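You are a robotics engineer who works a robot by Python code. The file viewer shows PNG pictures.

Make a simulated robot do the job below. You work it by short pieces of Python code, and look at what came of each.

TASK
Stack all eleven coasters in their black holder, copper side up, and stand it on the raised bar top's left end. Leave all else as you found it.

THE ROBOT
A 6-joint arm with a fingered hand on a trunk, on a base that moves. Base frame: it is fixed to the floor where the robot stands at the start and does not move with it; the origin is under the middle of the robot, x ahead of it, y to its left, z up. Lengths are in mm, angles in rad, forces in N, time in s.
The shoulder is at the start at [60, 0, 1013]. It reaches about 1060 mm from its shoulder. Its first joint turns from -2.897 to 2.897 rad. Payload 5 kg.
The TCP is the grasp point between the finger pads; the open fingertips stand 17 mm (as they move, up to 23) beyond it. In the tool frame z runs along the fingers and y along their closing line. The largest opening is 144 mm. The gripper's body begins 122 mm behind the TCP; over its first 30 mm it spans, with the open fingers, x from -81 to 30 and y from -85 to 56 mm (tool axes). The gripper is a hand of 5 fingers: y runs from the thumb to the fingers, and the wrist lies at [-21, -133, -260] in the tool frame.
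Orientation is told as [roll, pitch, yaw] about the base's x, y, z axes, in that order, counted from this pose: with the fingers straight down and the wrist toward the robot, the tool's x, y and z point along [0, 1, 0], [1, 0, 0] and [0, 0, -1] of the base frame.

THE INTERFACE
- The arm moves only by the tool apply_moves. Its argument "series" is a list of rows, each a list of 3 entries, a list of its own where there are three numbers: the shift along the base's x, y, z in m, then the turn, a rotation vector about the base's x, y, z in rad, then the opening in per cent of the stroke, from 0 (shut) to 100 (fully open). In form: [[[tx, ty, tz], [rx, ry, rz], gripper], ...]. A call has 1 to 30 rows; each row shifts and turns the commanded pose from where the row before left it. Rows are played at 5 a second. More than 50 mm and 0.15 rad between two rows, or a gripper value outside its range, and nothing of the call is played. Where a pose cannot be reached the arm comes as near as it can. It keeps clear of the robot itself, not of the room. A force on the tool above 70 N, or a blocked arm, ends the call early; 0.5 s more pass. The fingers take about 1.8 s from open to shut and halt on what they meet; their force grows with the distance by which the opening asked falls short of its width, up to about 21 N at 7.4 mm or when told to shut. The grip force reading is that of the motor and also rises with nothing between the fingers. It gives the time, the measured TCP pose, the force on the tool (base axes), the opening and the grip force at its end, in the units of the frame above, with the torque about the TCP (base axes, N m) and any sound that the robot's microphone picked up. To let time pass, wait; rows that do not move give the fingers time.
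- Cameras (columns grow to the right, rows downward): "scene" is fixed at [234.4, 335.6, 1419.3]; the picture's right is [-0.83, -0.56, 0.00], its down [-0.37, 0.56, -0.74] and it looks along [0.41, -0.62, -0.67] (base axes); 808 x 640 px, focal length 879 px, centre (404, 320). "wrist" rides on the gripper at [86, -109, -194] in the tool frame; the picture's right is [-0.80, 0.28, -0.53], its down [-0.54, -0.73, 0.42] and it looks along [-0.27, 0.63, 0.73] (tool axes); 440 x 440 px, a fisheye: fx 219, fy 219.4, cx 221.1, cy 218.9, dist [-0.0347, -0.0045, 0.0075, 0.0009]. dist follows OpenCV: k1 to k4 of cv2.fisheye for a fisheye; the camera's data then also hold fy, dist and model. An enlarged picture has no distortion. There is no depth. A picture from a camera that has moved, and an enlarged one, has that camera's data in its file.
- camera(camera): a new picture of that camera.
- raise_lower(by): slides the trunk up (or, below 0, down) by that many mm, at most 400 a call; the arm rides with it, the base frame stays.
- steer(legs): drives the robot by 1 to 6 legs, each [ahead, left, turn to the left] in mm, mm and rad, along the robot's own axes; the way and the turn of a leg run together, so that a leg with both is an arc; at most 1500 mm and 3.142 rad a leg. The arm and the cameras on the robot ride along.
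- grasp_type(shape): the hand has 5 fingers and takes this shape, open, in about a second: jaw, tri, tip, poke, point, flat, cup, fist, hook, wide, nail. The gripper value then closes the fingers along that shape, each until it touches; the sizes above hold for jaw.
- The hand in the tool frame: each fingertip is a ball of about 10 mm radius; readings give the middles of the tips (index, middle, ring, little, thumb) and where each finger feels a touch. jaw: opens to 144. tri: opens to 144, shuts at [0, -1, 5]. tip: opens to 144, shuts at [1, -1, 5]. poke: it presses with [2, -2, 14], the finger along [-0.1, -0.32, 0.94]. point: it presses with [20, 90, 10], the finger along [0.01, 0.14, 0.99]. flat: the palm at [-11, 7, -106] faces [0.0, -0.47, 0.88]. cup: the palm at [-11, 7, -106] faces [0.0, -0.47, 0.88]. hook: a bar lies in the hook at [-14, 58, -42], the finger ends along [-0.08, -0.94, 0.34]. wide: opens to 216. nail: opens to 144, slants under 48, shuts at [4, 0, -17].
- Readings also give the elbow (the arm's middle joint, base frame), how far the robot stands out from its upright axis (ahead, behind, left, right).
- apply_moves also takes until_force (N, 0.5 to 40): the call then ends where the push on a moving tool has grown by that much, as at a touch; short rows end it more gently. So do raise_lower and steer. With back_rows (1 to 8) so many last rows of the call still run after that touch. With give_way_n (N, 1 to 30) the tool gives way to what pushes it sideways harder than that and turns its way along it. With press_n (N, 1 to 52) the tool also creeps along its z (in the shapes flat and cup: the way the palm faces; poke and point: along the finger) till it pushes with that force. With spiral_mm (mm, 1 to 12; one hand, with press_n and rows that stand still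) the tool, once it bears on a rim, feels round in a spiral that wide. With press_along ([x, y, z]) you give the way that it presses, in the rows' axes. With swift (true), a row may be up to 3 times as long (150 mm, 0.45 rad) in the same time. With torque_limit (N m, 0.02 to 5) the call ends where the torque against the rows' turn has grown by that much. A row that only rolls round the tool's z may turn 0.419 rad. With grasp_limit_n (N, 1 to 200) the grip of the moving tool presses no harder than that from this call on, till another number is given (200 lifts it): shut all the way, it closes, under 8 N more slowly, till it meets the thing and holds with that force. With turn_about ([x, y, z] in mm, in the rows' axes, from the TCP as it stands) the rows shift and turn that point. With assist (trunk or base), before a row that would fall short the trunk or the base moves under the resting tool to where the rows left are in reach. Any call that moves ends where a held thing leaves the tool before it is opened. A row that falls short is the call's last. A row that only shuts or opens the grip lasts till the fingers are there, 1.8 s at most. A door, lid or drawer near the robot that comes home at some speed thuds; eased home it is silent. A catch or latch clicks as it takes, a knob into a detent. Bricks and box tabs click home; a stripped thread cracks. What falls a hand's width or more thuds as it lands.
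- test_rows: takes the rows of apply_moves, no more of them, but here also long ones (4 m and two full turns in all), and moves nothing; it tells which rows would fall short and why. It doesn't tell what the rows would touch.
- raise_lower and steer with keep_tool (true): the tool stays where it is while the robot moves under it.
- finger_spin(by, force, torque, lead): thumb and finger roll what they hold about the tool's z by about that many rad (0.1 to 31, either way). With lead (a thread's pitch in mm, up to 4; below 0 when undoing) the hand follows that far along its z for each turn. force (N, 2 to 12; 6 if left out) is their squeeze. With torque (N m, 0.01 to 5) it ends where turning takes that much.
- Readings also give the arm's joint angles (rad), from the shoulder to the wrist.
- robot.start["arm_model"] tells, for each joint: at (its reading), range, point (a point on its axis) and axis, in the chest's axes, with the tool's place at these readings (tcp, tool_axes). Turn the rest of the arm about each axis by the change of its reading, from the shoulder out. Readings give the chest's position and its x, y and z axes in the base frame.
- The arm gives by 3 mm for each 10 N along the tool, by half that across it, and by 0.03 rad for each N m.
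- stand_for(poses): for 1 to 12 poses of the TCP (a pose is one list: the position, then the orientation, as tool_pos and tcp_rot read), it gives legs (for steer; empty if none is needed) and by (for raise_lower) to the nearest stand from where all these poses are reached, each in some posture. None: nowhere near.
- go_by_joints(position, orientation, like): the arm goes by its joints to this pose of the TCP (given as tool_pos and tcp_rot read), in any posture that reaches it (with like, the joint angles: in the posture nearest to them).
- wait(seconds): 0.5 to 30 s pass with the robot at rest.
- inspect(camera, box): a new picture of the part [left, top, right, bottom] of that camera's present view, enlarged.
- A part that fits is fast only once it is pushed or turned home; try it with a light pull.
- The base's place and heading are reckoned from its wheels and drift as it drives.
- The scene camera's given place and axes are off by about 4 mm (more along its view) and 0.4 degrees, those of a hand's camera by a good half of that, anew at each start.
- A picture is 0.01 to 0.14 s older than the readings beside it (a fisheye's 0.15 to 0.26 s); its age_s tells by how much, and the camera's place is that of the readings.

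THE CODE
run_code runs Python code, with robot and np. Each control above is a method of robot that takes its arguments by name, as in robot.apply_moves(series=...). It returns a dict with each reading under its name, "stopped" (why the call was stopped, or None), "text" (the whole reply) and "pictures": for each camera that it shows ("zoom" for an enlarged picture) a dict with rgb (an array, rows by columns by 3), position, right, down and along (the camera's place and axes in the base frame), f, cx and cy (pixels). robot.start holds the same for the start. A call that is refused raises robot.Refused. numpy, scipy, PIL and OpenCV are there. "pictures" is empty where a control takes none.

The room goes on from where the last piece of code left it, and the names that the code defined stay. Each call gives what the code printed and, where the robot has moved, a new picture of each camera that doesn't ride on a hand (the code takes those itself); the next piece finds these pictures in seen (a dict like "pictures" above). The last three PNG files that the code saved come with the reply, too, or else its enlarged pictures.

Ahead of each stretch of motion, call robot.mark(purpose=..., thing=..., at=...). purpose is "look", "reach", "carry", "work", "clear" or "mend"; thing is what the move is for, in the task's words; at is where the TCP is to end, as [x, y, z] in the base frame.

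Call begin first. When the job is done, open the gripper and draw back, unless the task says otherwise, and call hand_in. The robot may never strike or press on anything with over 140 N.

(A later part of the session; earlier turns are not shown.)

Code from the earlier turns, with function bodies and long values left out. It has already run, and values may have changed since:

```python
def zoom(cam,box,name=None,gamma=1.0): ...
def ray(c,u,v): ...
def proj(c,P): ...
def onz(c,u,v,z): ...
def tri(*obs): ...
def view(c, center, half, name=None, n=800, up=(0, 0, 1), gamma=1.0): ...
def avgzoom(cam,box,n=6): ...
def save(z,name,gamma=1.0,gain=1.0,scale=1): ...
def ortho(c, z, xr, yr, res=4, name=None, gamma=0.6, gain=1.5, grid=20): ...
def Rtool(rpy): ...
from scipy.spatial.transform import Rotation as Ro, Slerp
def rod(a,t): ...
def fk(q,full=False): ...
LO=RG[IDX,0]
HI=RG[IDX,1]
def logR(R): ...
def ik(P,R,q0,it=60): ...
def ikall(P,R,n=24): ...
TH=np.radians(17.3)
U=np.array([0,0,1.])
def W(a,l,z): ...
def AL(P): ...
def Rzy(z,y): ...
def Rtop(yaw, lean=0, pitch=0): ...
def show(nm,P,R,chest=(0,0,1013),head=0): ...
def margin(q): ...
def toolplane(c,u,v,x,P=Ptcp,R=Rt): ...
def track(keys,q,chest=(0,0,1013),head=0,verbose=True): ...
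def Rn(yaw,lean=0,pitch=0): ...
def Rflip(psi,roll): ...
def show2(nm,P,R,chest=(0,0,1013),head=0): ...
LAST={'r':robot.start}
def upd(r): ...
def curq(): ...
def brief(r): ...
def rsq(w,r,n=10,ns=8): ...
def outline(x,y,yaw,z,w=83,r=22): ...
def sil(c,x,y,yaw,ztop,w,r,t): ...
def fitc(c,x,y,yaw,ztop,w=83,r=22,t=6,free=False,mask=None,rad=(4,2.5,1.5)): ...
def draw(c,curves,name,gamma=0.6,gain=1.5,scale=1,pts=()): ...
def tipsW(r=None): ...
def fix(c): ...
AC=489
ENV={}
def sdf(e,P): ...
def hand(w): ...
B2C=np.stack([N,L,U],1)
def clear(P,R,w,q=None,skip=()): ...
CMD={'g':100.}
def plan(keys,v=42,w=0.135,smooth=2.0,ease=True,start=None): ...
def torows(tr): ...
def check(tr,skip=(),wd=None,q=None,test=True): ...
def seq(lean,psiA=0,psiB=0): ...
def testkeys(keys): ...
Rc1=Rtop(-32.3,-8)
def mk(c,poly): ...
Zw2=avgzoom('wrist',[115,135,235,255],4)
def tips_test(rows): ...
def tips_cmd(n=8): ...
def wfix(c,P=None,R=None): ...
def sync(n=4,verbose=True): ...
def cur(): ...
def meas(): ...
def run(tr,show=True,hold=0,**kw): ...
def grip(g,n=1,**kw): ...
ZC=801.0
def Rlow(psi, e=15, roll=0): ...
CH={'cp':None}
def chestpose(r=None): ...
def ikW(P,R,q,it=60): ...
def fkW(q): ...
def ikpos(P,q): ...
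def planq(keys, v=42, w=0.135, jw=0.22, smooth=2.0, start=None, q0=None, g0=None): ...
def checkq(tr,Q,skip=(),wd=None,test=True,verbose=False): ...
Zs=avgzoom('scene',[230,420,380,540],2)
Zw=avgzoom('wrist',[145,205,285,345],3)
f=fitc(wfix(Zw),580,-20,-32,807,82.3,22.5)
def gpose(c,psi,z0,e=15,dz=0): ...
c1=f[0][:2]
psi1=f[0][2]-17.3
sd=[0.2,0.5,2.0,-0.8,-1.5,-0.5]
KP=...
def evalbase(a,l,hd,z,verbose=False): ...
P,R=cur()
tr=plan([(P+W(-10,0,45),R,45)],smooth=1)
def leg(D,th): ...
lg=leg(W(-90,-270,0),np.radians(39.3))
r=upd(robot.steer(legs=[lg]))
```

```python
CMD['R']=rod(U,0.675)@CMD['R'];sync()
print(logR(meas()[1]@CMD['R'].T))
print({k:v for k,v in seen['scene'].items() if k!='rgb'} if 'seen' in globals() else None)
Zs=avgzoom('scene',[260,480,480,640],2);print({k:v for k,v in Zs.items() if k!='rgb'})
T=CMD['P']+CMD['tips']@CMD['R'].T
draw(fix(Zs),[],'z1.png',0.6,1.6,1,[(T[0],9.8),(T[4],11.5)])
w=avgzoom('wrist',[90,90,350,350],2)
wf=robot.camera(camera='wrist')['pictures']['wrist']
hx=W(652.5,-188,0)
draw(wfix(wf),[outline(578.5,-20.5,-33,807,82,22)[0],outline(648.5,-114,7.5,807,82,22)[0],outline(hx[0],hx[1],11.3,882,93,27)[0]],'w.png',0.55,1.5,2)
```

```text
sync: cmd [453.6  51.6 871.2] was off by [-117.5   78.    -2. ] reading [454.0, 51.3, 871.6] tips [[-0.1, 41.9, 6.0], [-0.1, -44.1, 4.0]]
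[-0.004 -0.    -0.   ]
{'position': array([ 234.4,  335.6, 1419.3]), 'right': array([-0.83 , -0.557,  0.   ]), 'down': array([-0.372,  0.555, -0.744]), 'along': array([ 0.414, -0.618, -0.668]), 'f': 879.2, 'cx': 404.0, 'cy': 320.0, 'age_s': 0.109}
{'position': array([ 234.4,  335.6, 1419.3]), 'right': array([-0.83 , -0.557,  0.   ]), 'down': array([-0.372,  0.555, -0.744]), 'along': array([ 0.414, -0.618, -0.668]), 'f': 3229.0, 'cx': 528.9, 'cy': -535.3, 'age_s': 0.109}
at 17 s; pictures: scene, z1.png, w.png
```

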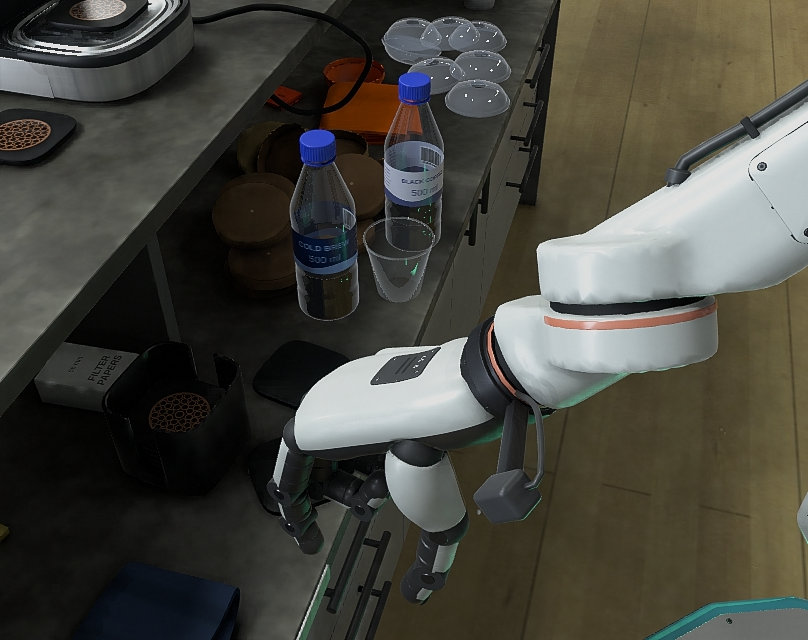

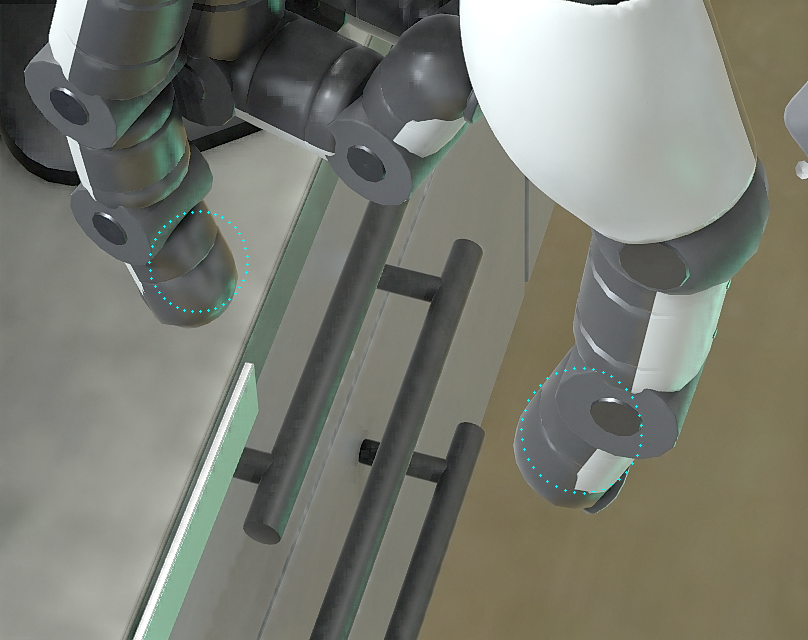

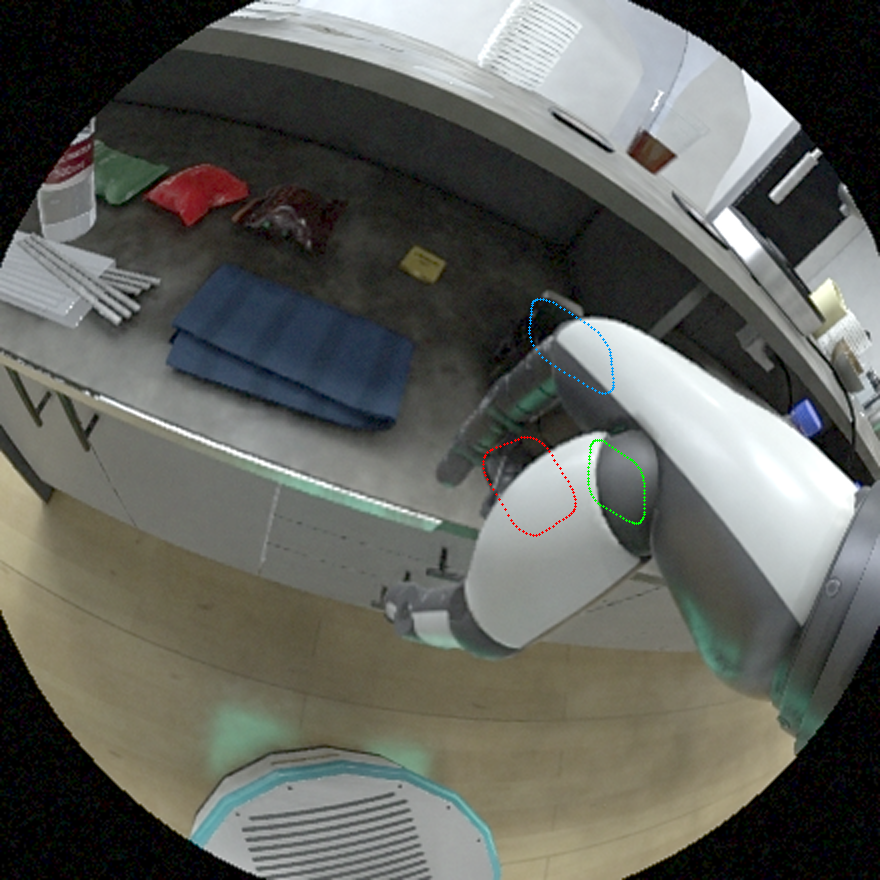

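```python
DR=np.array([0.3,-4.0,0])   # add to first-stand coordinates to get present readings
def clear(P,R,w,q=None,skip=()):
    nm,c,rr=hand(w);X=P+c@R.T
    if q is not None:
        cp,cR=chestpose();pts=fk(q,True)[2]@cR.T+cp
        ex=[pts[4]+(pts[2]-pts[4])*s for s in np.linspace(0,1,7)]
        X=np.r_[X,ex];rr=np.r_[rr,[48]*7];nm=nm+['arm']*7
    X=(X-DR)@B2C;out={}
    for k,e in ENV.items():
        if k in skip: continue
        d=sdf(e,X)-rr;i=d.argmin();out[k]=(round(float(d[i]),1),nm[i])
    return out
def sfix(c):
    c=fix(c);c['position']=c['position']+DR;return c
ENV['holder']=('rsq',(652.5,-188),-6,46.5,27,ZC,882)
print('left leg',AL(onz(wfix(wf),24,248,0)))
c1=np.array([578.5,-20.5])+DR[:2];psi1=-33.1-17.3
Pg,Rg=gpose(c1,psi1,ZC)
tr,Q=planq([dict(P=Pg+[0,0,70]-25*Rg[:,2],R=Rg,g=70,seed=[0,0.5,2.3,1.1,-1.3,-1.3]),dict(P=Pg+[0,0,30]-8*Rg[:,2],R=Rg,g=64,v=20)])
checkq(tr,Q,verbose=True)
```

```text
left leg [554.7 647.4   0. ]
    0 [448.5 -85.6 871.2] [ 0.02 -0.01  2.31 -0.88  0.36  1.2 ] z [ 0.03  0.14 -0.99] y [ 0.98 -0.19 -0.  ]
    1 [449.7 -87.1 871.3] [ 0.03 -0.01  2.31 -0.84  0.33  1.15] z [ 0.03  0.14 -0.99] y [ 0.99 -0.17  0.  ]
    2 [453.7 -91.8 871.8] [ 0.08 -0.02  2.33 -0.71  0.23  0.98] z [ 0.04  0.15 -0.99] y [ 1.   -0.1   0.03]
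    3 [460.3 -98.5 873.5] [ 0.13 -0.03  2.35 -0.54  0.1   0.78] z [ 0.08  0.16 -0.98] y [ 1.   -0.01  0.08]
    4 [ 467.2 -105.5  875.2] [ 0.17 -0.03  2.39 -0.37 -0.04  0.56] z [ 0.15  0.14 -0.98] y [0.98 0.07 0.16]
    5 [ 473.8 -112.4  876.8] [ 0.18 -0.03  2.42 -0.2  -0.16  0.35] z [ 0.22  0.11 -0.97] y [0.96 0.15 0.24]
    6 [ 480.6 -119.6  878.4] [ 0.18 -0.03  2.46 -0.03 -0.29  0.14] z [ 0.31  0.05 -0.95] y [0.92 0.22 0.31]
    7 [ 486.5 -126.1  879.8] [ 0.17 -0.02  2.49  0.12 -0.41 -0.05] z [ 0.39 -0.01 -0.92] y [0.88 0.29 0.37]
    8 [ 492.3 -132.4  881.2] [ 0.15 -0.01  2.51  0.27 -0.52 -0.24] z [ 0.46 -0.09 -0.88] y [0.84 0.36 0.4 ]
    9 [ 497.3 -138.1  882.3] [ 0.12  0.01  2.52  0.4  -0.62 -0.4 ] z [ 0.52 -0.18 -0.84] y [0.81 0.42 0.41]
    10 [ 502.  -143.4  883.4] [ 0.08  0.03  2.53  0.52 -0.71 -0.55] z [ 0.56 -0.26 -0.78] y [0.78 0.48 0.4 ]
    11 [ 506.7 -148.7  884.5] [ 0.04  0.07  2.53  0.64 -0.81 -0.7 ] z [ 0.6  -0.35 -0.72] y [0.76 0.53 0.37]
    12 [ 510.8 -153.4  885.4] [ 0.    0.1   2.52  0.75 -0.89 -0.84] z [ 0.62 -0.44 -0.65] y [0.75 0.58 0.32]
    13 [ 515.  -158.1  886.4] [-0.04  0.15  2.5   0.86 -0.98 -0.98] z [ 0.63 -0.52 -0.57] y [0.74 0.62 0.26]
    14 [ 518.8 -162.4  887.3] [-0.07  0.19  2.48  0.96 -1.05 -1.1 ] z [ 0.64 -0.59 -0.49] y [0.74 0.64 0.2 ]
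    15 [ 522.6 -166.6  888.2] [-0.11  0.24  2.45  1.06 -1.13 -1.23] z [ 0.63 -0.66 -0.4 ] y [0.75 0.65 0.11]
    16 [ 526.  -170.5  888. ] [-0.13  0.29  2.41  1.15 -1.2  -1.33] z [ 0.62 -0.72 -0.32] y [0.76 0.65 0.04]
    17 [ 529.7 -175.1  879.7] [-0.14  0.35  2.39  1.18 -1.25 -1.37] z [ 0.61 -0.74 -0.27] y [ 0.77  0.64 -0.01]
    18 [ 533.9 -180.1  863.4] [-0.13  0.41  2.37  1.17 -1.28 -1.33] z [ 0.61 -0.75 -0.26] y [ 0.77  0.64 -0.02]
    19 [ 537.  -184.   849.5] [-0.11  0.45  2.36  1.15 -1.31 -1.29] z [ 0.61 -0.75 -0.26] y [ 0.77  0.64 -0.02]
    20 [ 538.  -185.3  845. ] [-0.11  0.46  2.36  1.14 -1.32 -1.28] z [ 0.61 -0.75 -0.26] y [ 0.77  0.64 -0.02]
rows 20 rot 1.95 max step 17 mm 0.135 rad q_end [-0.11  0.46  2.36  1.14 -1.32 -1.28] margin 0.04 min|q6| 0.04
 clear {'holder': (15.6, 'itip', 20), 'cloth': (25.9, 'iMCP', 20), 'counter': (31.6, 'itip', 20)}
 test: every row is in reach
at 17 s; pictures: scene
```

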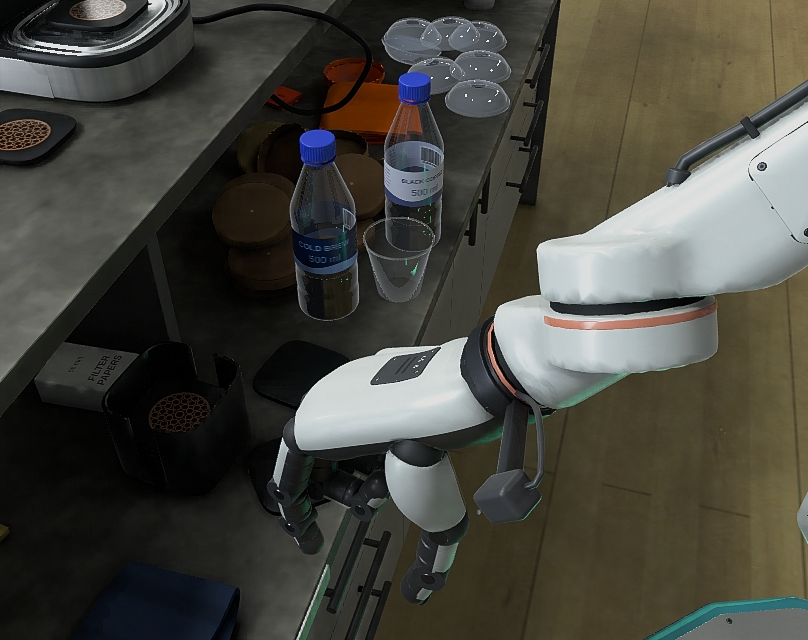

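```python
robot.mark(purpose='reach',thing='black-side-up coaster next to the holder',at=Pg.round().tolist())
r=run(tr,hold=2)
sync()
Zs=avgzoom('scene',[190,380,410,555],2)
T=CMD['P']+CMD['tips']@CMD['R'].T
draw(sfix(Zs),[sil(sfix(Zs),*c1,-33.1,807,82,22,6)[0]],'z1.png',0.6,1.6,1,[(T[0],9.8),(T[4],11.5)])
Zw=avgzoom('wrist',[120,170,300,350],3)
draw(wfix(Zw),[sil(wfix(Zw),*c1,-33.1,807,82,22,6)[0]],'z2.png',0.55,1.6,2,[(T[0],9.8),(T[4],11.5)])
```

```text
stopped None
  clock 21.6
  tool_pos [568.3, -16.7, 843.9]
  tcp_rot [-1.311, 0.016, 0.992]
  contact_force [0.6, 1.4, 0.0]
  ft_torque [-0.01, -0.01, 0.01]
  width 92.6
  finger_force 0.0
  fingertips [[-0.1, 56.3, 5.6], [-12.3, -4.8, -67.0], [-34.0, -10.1, -78.8], [-52.3, -12.1, -86.9], [0.1, -56.6, 4.1]]
  joint angles [-0.11, 0.459, 0.0, 2.367, 1.145, -1.321, -1.276]
  chest position [-10.2, -282.5, 1013.9]
  mean force [0.13, 0.06, 0.32]
  joints allow a turn about the tool's z of [2.618, -0.873]
  AL [ 537.6 -184.9  843.9]
  meas-cmd [-0.4  0.2 -1.1] [-0.001 -0.002 -0.001]
sync: cmd [568.8 -16.7 845.2] was off by [0.  0.3 0.2] reading [568.3, -16.7, 843.9] tips [[-0.0, 56.0, 6.1], [0.1, -57.0, 3.9]]
at 22 s; pictures: scene, z1.png, z2.png
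```

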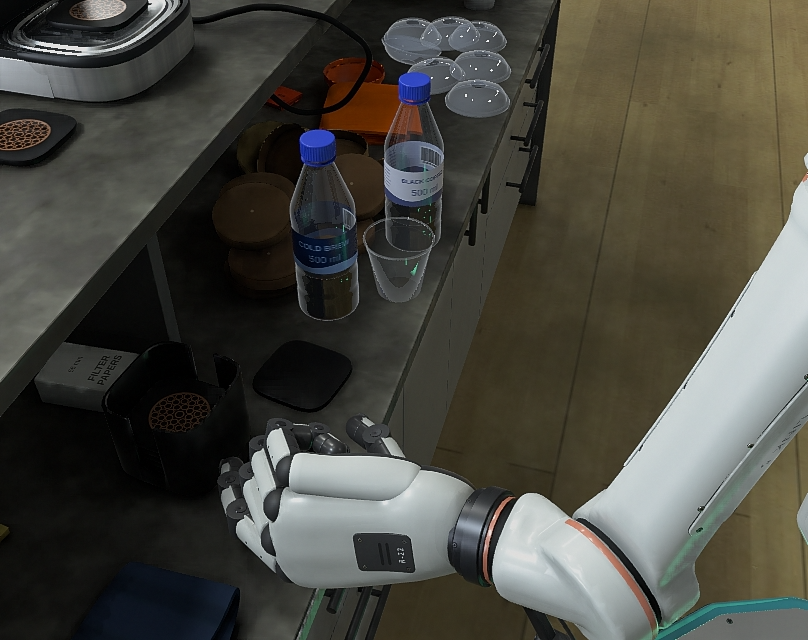

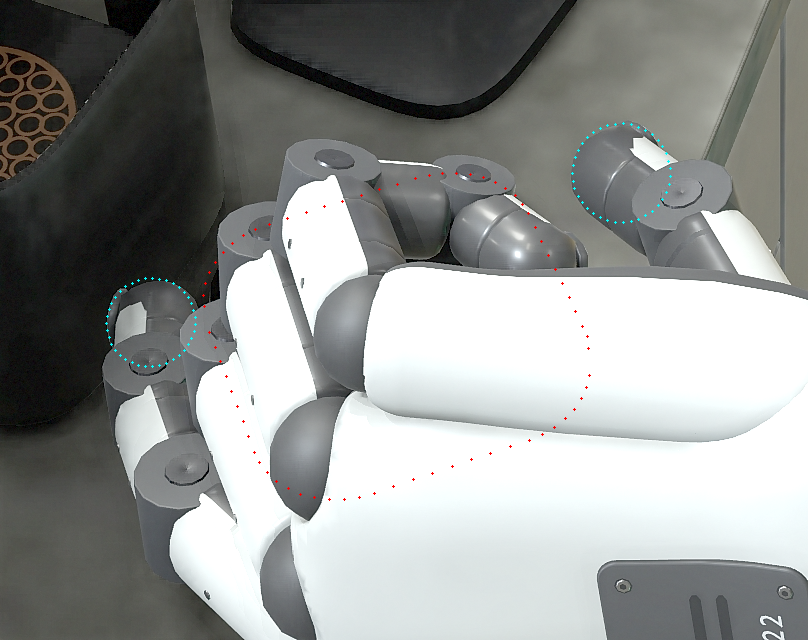

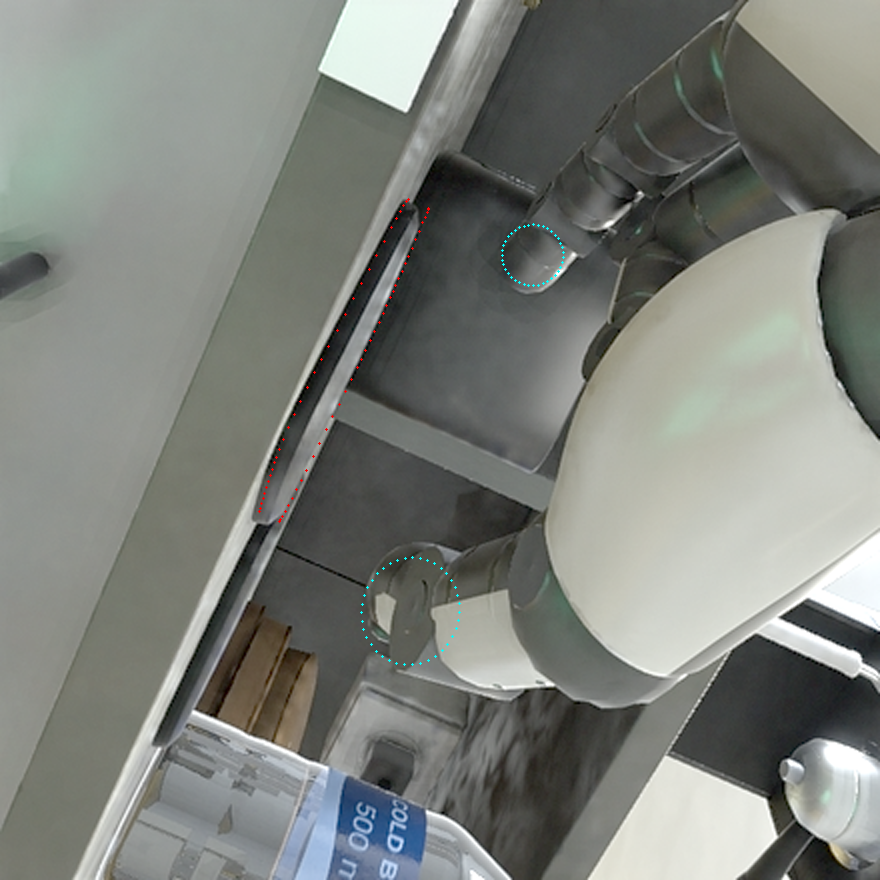

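```python
def torows(tr):
    gs=[t[2] for t in tr];out=[];g=gs[0];ge=gs[-1]
    for i,(a,b) in enumerate(zip(tr[:-1],tr[1:])):
        t=b[2]
        if abs(t-g)>=2.5:
            g=ge if (abs(t-ge)<2.5 and all(abs(x-ge)<2.5 for x in gs[i+1:])) else t
        if i==len(tr)-2: g=ge
        out.append([((b[0]-a[0])/1000).tolist(),logR(b[1]@a[1].T).tolist(),float(np.clip(g,0,100))])
    return out
tr=plan([(Pg+[0,0,9],Rg,64,12),(Pg-[0,0,5],Rg,64,2.5)],smooth=1)
r=run(tr,until_force=2.0)
print(Pg)
Zw=avgzoom('wrist',[150,180,300,330],3)
T=CMD['P']+CMD['tips']@CMD['R'].T
draw(wfix(Zw),[],'z2.png',0.55,1.6,2,[(T[0],9.8),(T[4],11.5)])
```

```text
sync: cmd [575.2 -21.  811.2] was off by [-0.   0.1  3.2] reading [574.5, -21.2, 810.7] tips [[-0.3, 55.8, 5.9], [0.1, -57.2, 3.8]]
  stopped stopped in row 9: the force on the tool changed by as much as was asked; the commanded pose now lies on the row's line, as far along as the tool got
  clock 24.4
  tool_pos [574.5, -21.2, 810.7]
  tcp_rot [-1.311, 0.014, 0.992]
  contact_force [0.9, 0.7, 1.4]
  ft_torque [0.01, -0.02, -0.06]
  width 92.3
  finger_force 0.1
  fingertips [[-0.1, 56.3, 5.6], [-12.3, -4.8, -67.0], [-34.0, -10.1, -78.8], [-52.3, -12.1, -86.9], [0.1, -56.6, 4.1]]
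  joint angles [-0.091, 0.569, 0.0, 2.334, 1.124, -1.388, -1.19]
  chest position [-10.2, -282.5, 1013.9]
  touch [[8.0, 56.1, 8.1], None, None, None, None]
  joints allow a turn about the tool's z of [2.793, -0.873]
  stopped in row 9 the force on the tool changed by as much as was asked; the commanded pose now lies on the row's line, as far along as the tool got
  AL [ 542.2 -191.1  810.7]
  meas-cmd [-0.7 -0.1 -0.4] [ 0.    -0.003 -0.001]
[575.202 -21.175 812.931]
at 24 s; pictures: scene, z2.png
```

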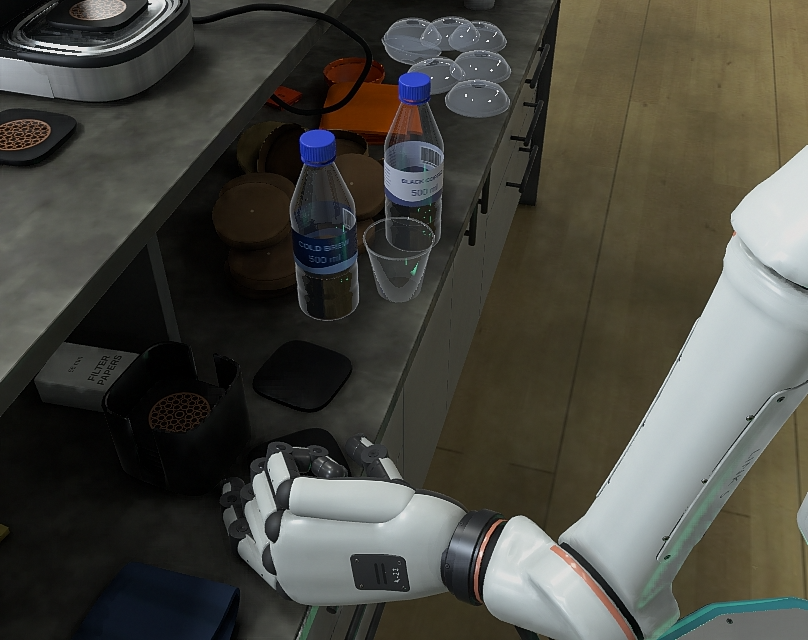

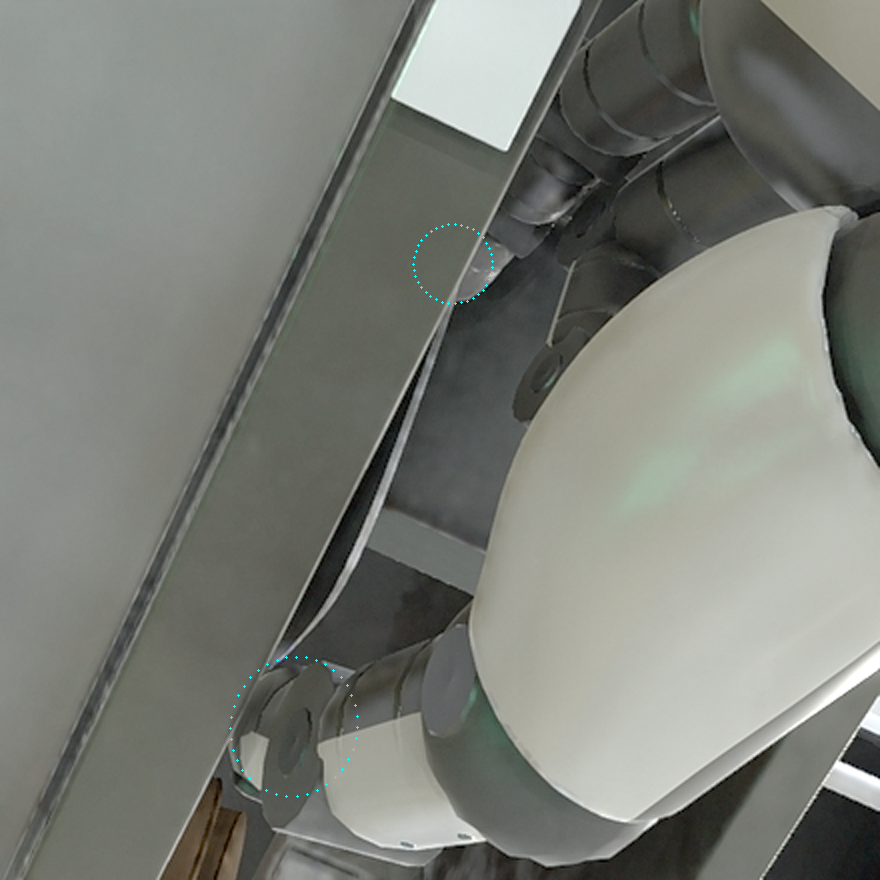

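```python
def step(d,g,n=0,rv=(0,0,0),**kw):
    rows=[[(np.array(d,float)/1000).tolist(),list(map(float,rv)),g]]+[[[0,0,0],[0,0,0],g]]*n
    r=upd(robot.apply_moves(series=rows,**kw));CMD['g']=g;CMD['P']=CMD['P']+d;CMD['R']=Ro.from_rotvec(rv).as_matrix()@CMD['R']
    if r['stopped']: sync(2)
    return r
r=step([0,0,-0.8],0,5,grasp_limit_n=6);brief(r);sync(2)
Zw=avgzoom('wrist',[150,180,300,330],3)
T=CMD['P']+CMD['tips']@CMD['R'].T
draw(wfix(Zw),[],'z2.png',0.55,1.6,2,[(T[0],8.5),(T[4],10.2)])
```

```text
stopped None
  clock 26.1
  tool_pos [574.3, -21.2, 810.9]
  tcp_rot [-1.311, 0.016, 0.992]
  contact_force [-0.4, 0.9, 2.4]
  ft_torque [-0.03, -0.02, -0.03]
  width 76.6
  finger_force 5.9
  fingertips [[0.3, 48.3, 4.9], [-12.2, -6.1, -80.3], [-34.8, -9.5, -88.7], [-50.9, -10.1, -96.8], [-1.2, -50.6, 4.1]]
  joint angles [-0.093, 0.567, 0.0, 2.334, 1.126, -1.386, -1.192]
  chest position [-10.3, -282.5, 1013.9]
  mean force [0.25, 0.07, 1.54]
  touch [[3.1, 41.5, 5.3], None, None, None, [4.1, -43.0, 4.7]]
  joints allow a turn about the tool's z of [2.793, -0.873]
  AL [ 542.  -191.   810.9]
sync: cmd [575.2 -21.  810.2] was off by [ 0.   0.1 -0.1] reading [574.3, -21.2, 810.9] tips [[-0.3, 48.0, 5.0], [-1.1, -50.9, 4.2]]
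at 26 s; pictures: scene, z2.png
```

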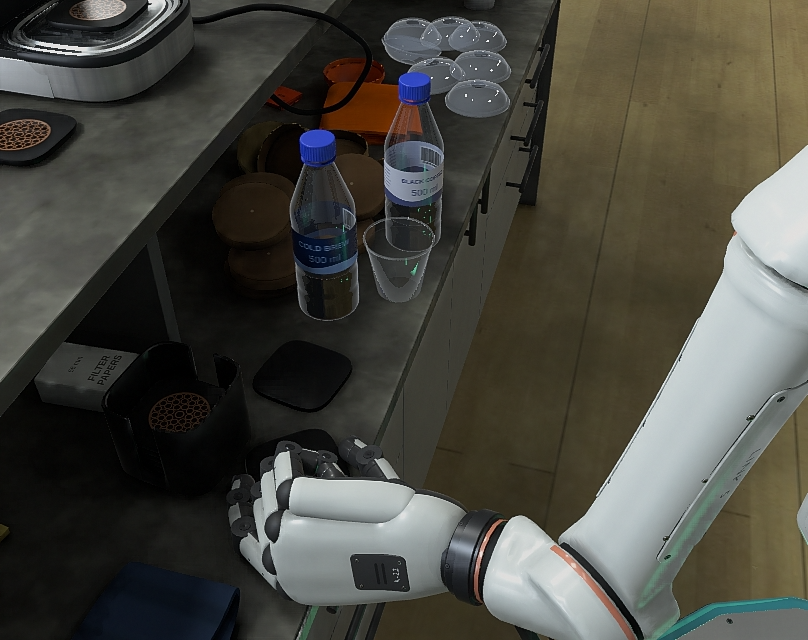

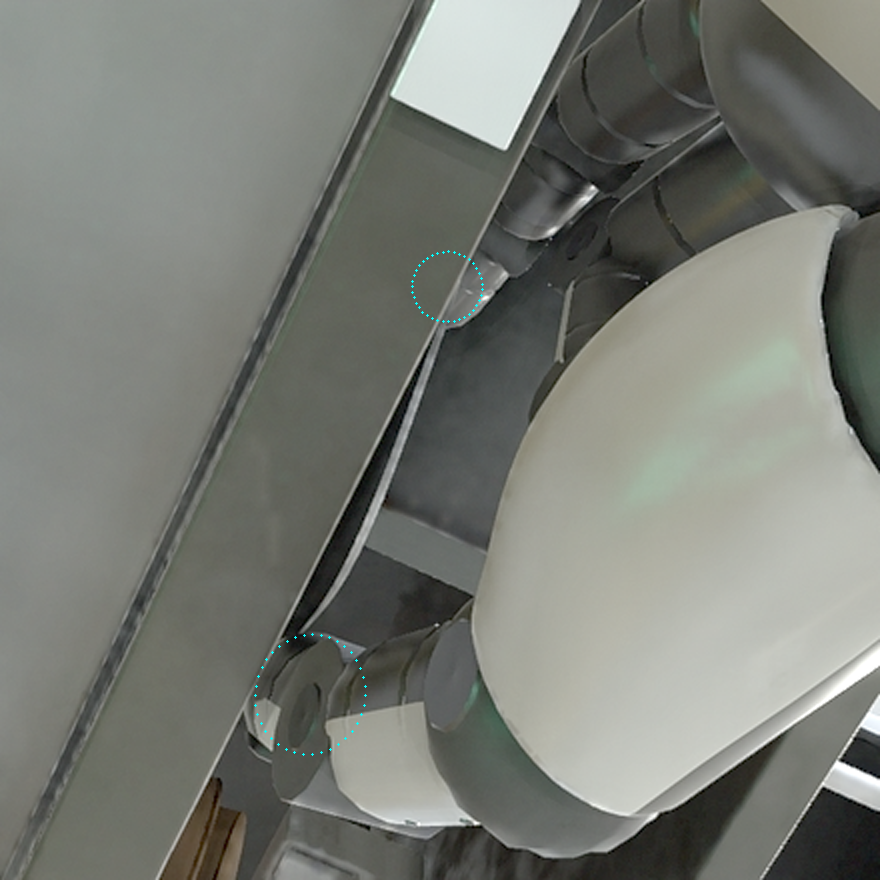

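```python
ls=-200
robot.mark(purpose='carry',thing='black-side-up coaster, to be turned over onto the bar top',at=W(695,ls,1042).round().tolist())
P,R=cur()
tr=plan([(P+[0,0,6],R,0,4),(P+[0,0,24]-4*R[:,2],R,0,9)],smooth=1)
r=run(tr,hold=1)
sync(2)
Zw=avgzoom('wrist',[150,180,300,330],3)
T=CMD['P']+CMD['tips']@CMD['R'].T
draw(wfix(Zw),[],'z2.png',0.55,1.6,2,[(T[0],8.5),(T[4],10.2)])
```

```text
sync: cmd [573.4 -20.2 825.3] was off by [  1.5  -1.4 -10. ] reading [572.9, -19.0, 825.0] tips [[0.8, 26.2, 6.1], [0.2, -29.9, 4.2]]
  stopped stopped in row 5: the held thing left the tool; the commanded pose is now the measured one
  clock 27.5
  tool_pos [572.9, -19.0, 825.0]
  tcp_rot [-1.311, 0.016, 0.992]
  contact_force [0.2, 0.4, 0.1]
  ft_torque [0.01, 0.0, 0.0]
  width 46.8
  finger_force 0.1
  fingertips [[0.3, 32.0, 6.6], [-12.0, -6.1, -68.0], [-35.0, -10.1, -78.8], [-51.8, -12.2, -88.6], [0.6, -34.9, 3.1]]
  joint angles [-0.098, 0.522, 0.0, 2.349, 1.129, -1.358, -1.227]
  chest position [-10.2, -282.5, 1013.9]
  joints allow a turn about the tool's z of [2.793, -0.873]
  stopped in row 5 the held thing left the tool; the commanded pose is now the measured one
  AL [ 541.3 -188.5  825. ]
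  meas-cmd [-0.6  1.2 -0.3] [-0.001 -0.002 -0.001]
sync: cmd [573.3 -20.2 825.2] was off by [-0.2  0.  -0.1] reading [572.9, -19.0, 825.0] tips [[1.9, 11.8, 6.4], [0.7, -18.7, 5.0]]
at 29 s; pictures: scene, z2.png
```

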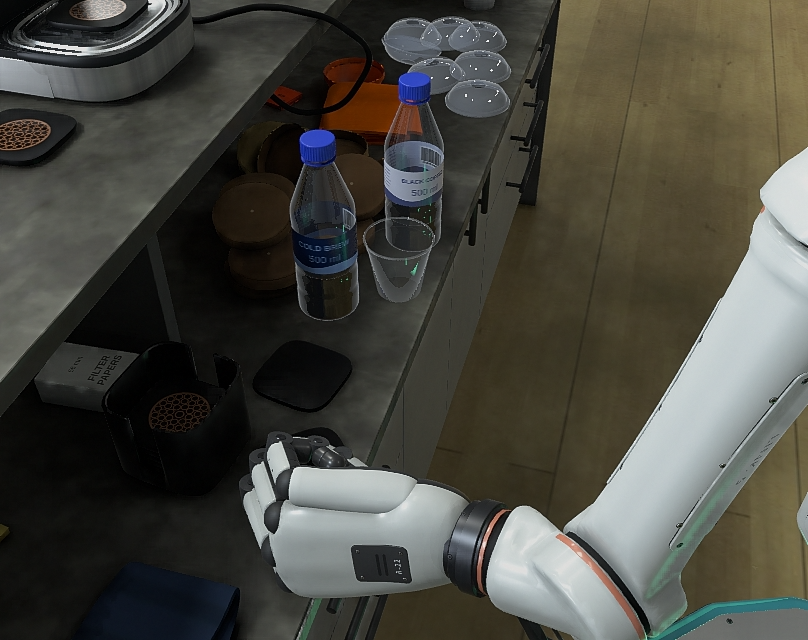

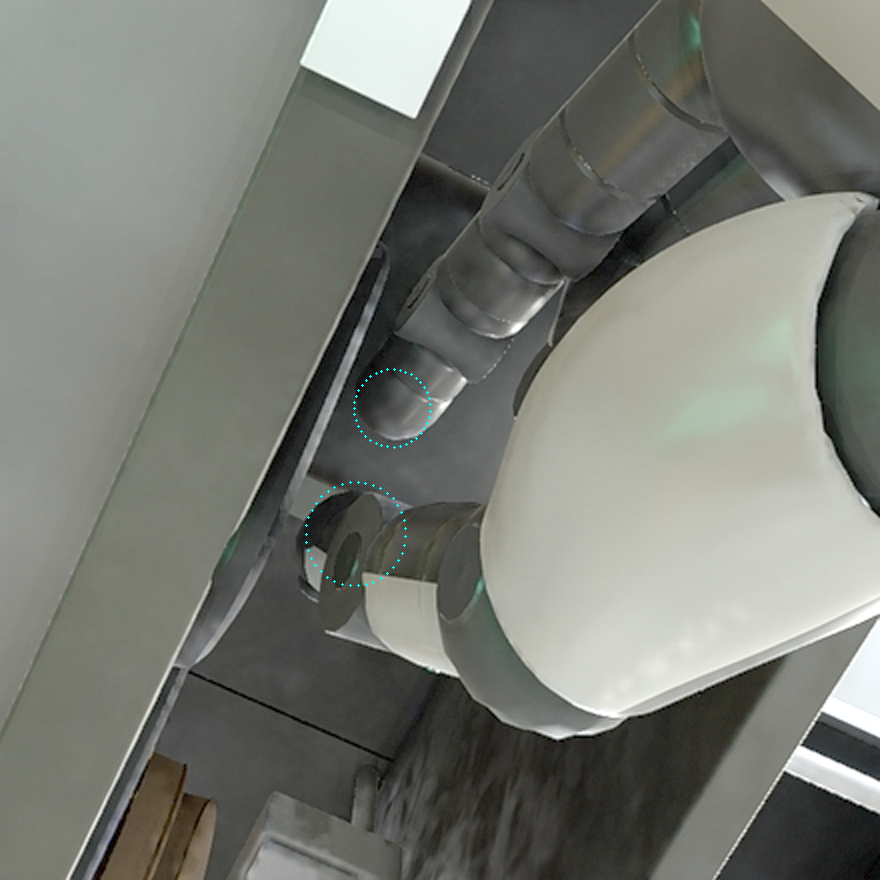

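```python
ZC=800.4;ENV['counter']=('box',(AC,-1500,0),(1100,1500,ZC))
sync()
Zs=avgzoom('scene',[270,395,380,482],2)
draw(sfix(Zs),[sil(sfix(Zs),*c1,-33.1,806.5,82,22,6)[0]],'z1.png',0.6,1.6,1)
Zw=avgzoom('wrist',[150,200,270,320],3)
T=CMD['P']+CMD['tips']@CMD['R'].T
draw(wfix(Zw),[outline(*c1,-33.1,806.5,82.5,22)[0]],'z2.png',0.55,1.6,2,[(T[0],8.5),(T[4],10.2)])
print(AL(T[0]),AL(T[4]),AL([*c1,806]))
```

```text
sync: cmd [573.4 -20.4 825.2] was off by [ 0.1 -0.2  0.1] reading [572.9, -19.0, 825.0] tips [[2.1, 10.9, 7.0], [-0.1, -18.0, 5.2]]
[ 553.7 -187.9  821.2] [ 530.7 -205.4  824.2] [ 545.3 -195.5  806. ]
at 29 s; pictures: scene, z1.png, z2.png
```

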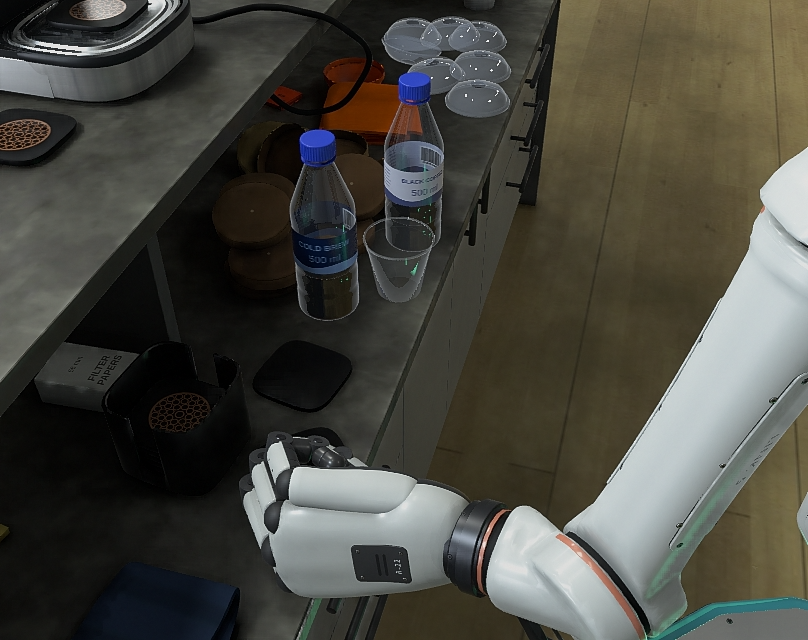

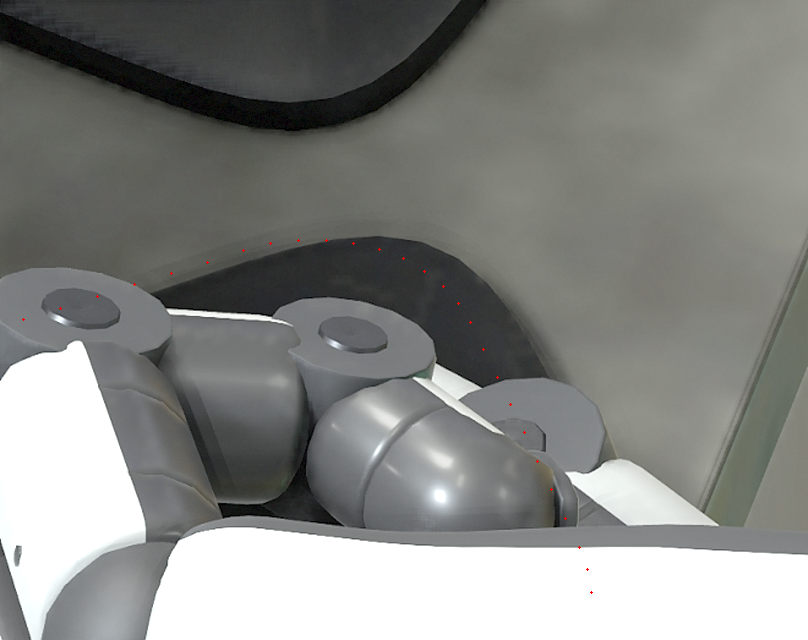

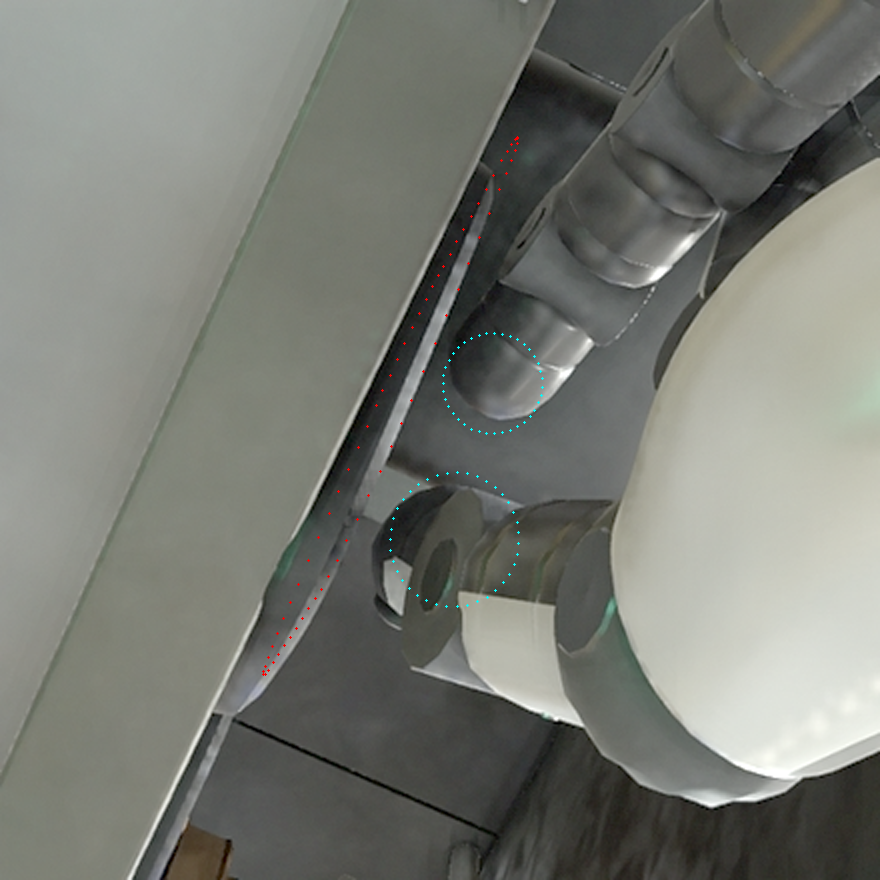

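```python
robot.mark(purpose='work',thing='black-side-up coaster, slid over the counter edge to pinch it',at=(CMD['P']+W(-34,0,-7)).round().tolist())
P,R=cur()
tr=plan([(P+W(5,0,-3),R,7,4),(P+W(5,0,-12),R,7,2.5)],smooth=1);tr=[(a,b,7) for a,b,c in tr]
r=run(tr,until_force=2.5)
```

```text
sync: cmd [578. -19. 818.] was off by [-0.1  0.   4.8] reading [577.7, -18.9, 817.9] tips [[0.8, 15.0, 6.1], [0.3, -16.0, 4.0]]
  stopped stopped in row 6: the force on the tool changed by as much as was asked; the commanded pose now lies on the row's line, as far along as the tool got
  clock 30.4
  tool_pos [577.7, -18.9, 817.9]
  tcp_rot [-1.311, 0.014, 0.992]
  contact_force [-0.9, 0.6, 0.9]
  ft_torque [0.03, -0.06, 0.03]
  width 7.9
  finger_force 0.1
  fingertips [[0.7, 15.7, 6.2], [-12.0, -5.2, -66.7], [-34.9, -9.5, -78.7], [-51.8, -12.2, -88.6], [0.0, -16.3, 3.9]]
  joint angles [-0.089, 0.55, 0.0, 2.33, 1.121, -1.365, -1.215]
  chest position [-10.2, -282.5, 1013.9]
  touch [[9.2, 15.5, 7.8], None, None, None, None]
  joints allow a turn about the tool's z of [2.793, -0.873]
  stopped in row 6 the force on the tool changed by as much as was asked; the commanded pose now lies on the row's line, as far along as the tool got
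  AL [ 545.9 -189.8  817.9]
  meas-cmd [-0.3  0.1 -0.1] [ 0.    -0.003 -0.001]
at 30 s; pictures: scene
```

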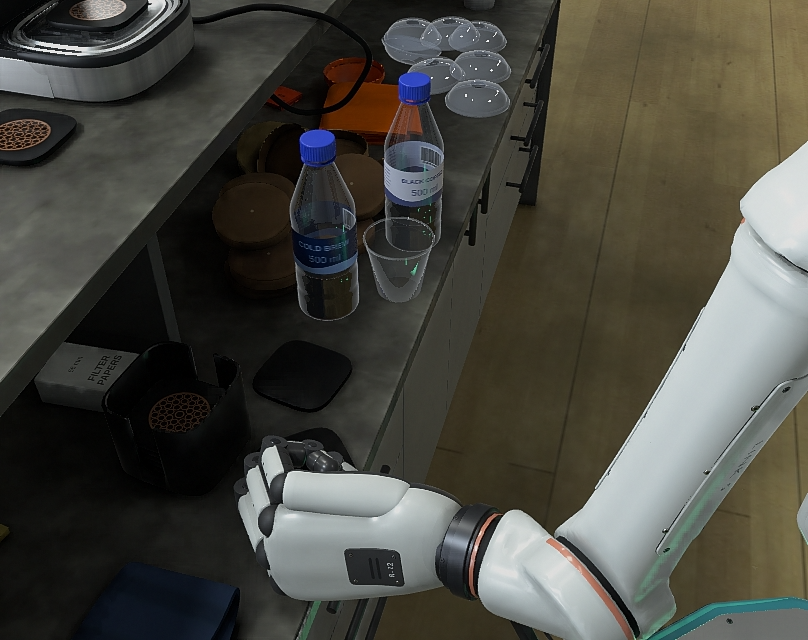

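```python
P,R=cur()
tr=plan([(P+W(0,0,-1.5),R,7,1.5),(P+W(-39,0,-1.5),R,7,9)],smooth=1)
r=run(tr,hold=1)
Zs=avgzoom('scene',[270,400,420,520],2)
c1=np.array([573.4,-28.1])+W(-39,0,0)[:2]
draw(sfix(Zs),[sil(sfix(Zs),*c1,-33.1,806.9,82,22,6.5)[0]],'z1.png',0.6,1.6,1)
Zw=avgzoom('wrist',[130,190,280,340],3)
draw(wfix(Zw),[outline(*c1,-33.1,806.9,82.5,22)[0]],'z2.png',0.55,1.6,2)
```

```text
stopped None
  clock 32.5
  tool_pos [542.6, -30.1, 817.9]
  tcp_rot [-1.312, 0.014, 0.995]
  contact_force [0.7, 0.8, 5.2]
  ft_torque [0.05, -0.07, -0.01]
  width 9.0
  finger_force 1.3
  fingertips [[1.0, 13.9, 5.9], [-11.7, -5.2, -75.4], [-36.2, -9.0, -86.7], [-51.9, -9.0, -93.5], [-0.4, -13.0, 3.0]]
  joint angles [-0.141, 0.518, 0.0, 2.426, 1.182, -1.438, -1.15]
  chest position [-10.5, -282.6, 1013.9]
  touch [[8.7, 14.0, 7.8], None, None, None, [10.3, -12.8, 5.6]]
  joints allow a turn about the tool's z of [2.443, -0.873]
  AL [ 509.1 -190.1  817.9]
  meas-cmd [1.8 0.4 1.4] [-0.    -0.003  0.002]
at 32 s; pictures: scene, z1.png, z2.png
```

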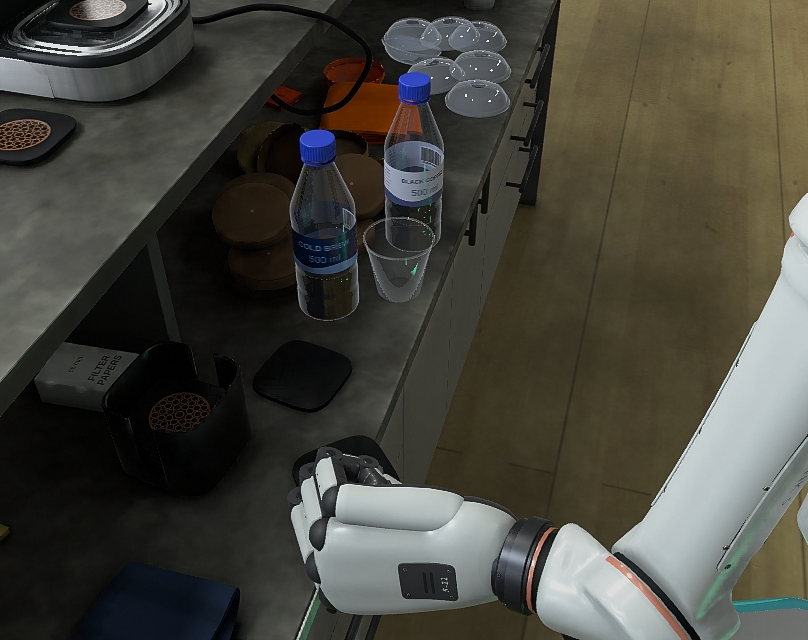

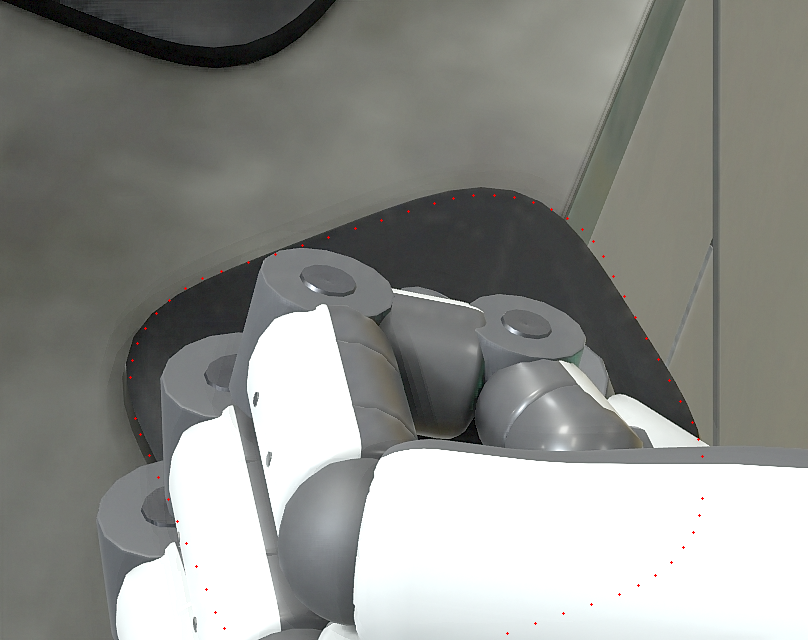

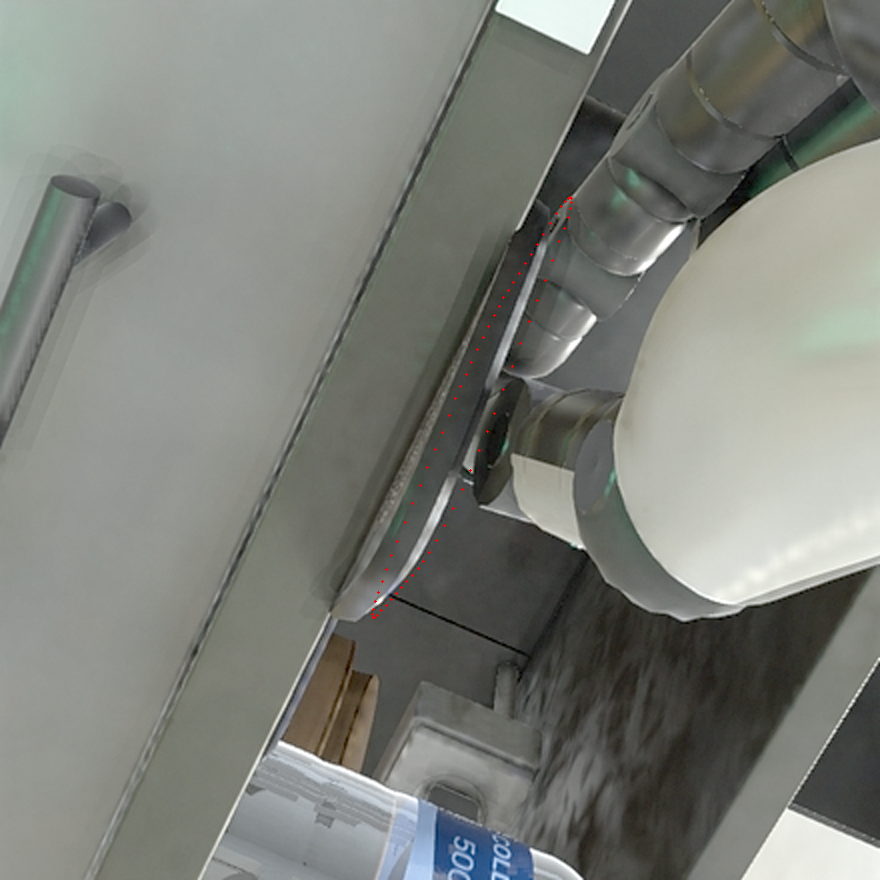

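```python
Zw2f=wfix(Zw2,np.array([583.0,-24.5,857.6]),Rc1)
def rsd(P,x,y,yaw,w,r):
    d=np.abs((P[:,:2]-[x,y])@rod(U,np.radians(yaw))[:2,:2])-(w/2-r)
    return np.linalg.norm(np.maximum(d,0),axis=1)+np.minimum(d.max(1),0)-r
Z2b=avgzoom('scene',[92,332,252,458],6)
save(Z2b,'z1.png',0.55,3,1.5)
save(Zw2,'z2.png',0.55,3.5,2.5)
```

```text
at 32 s; pictures: z1.png, z2.png
```

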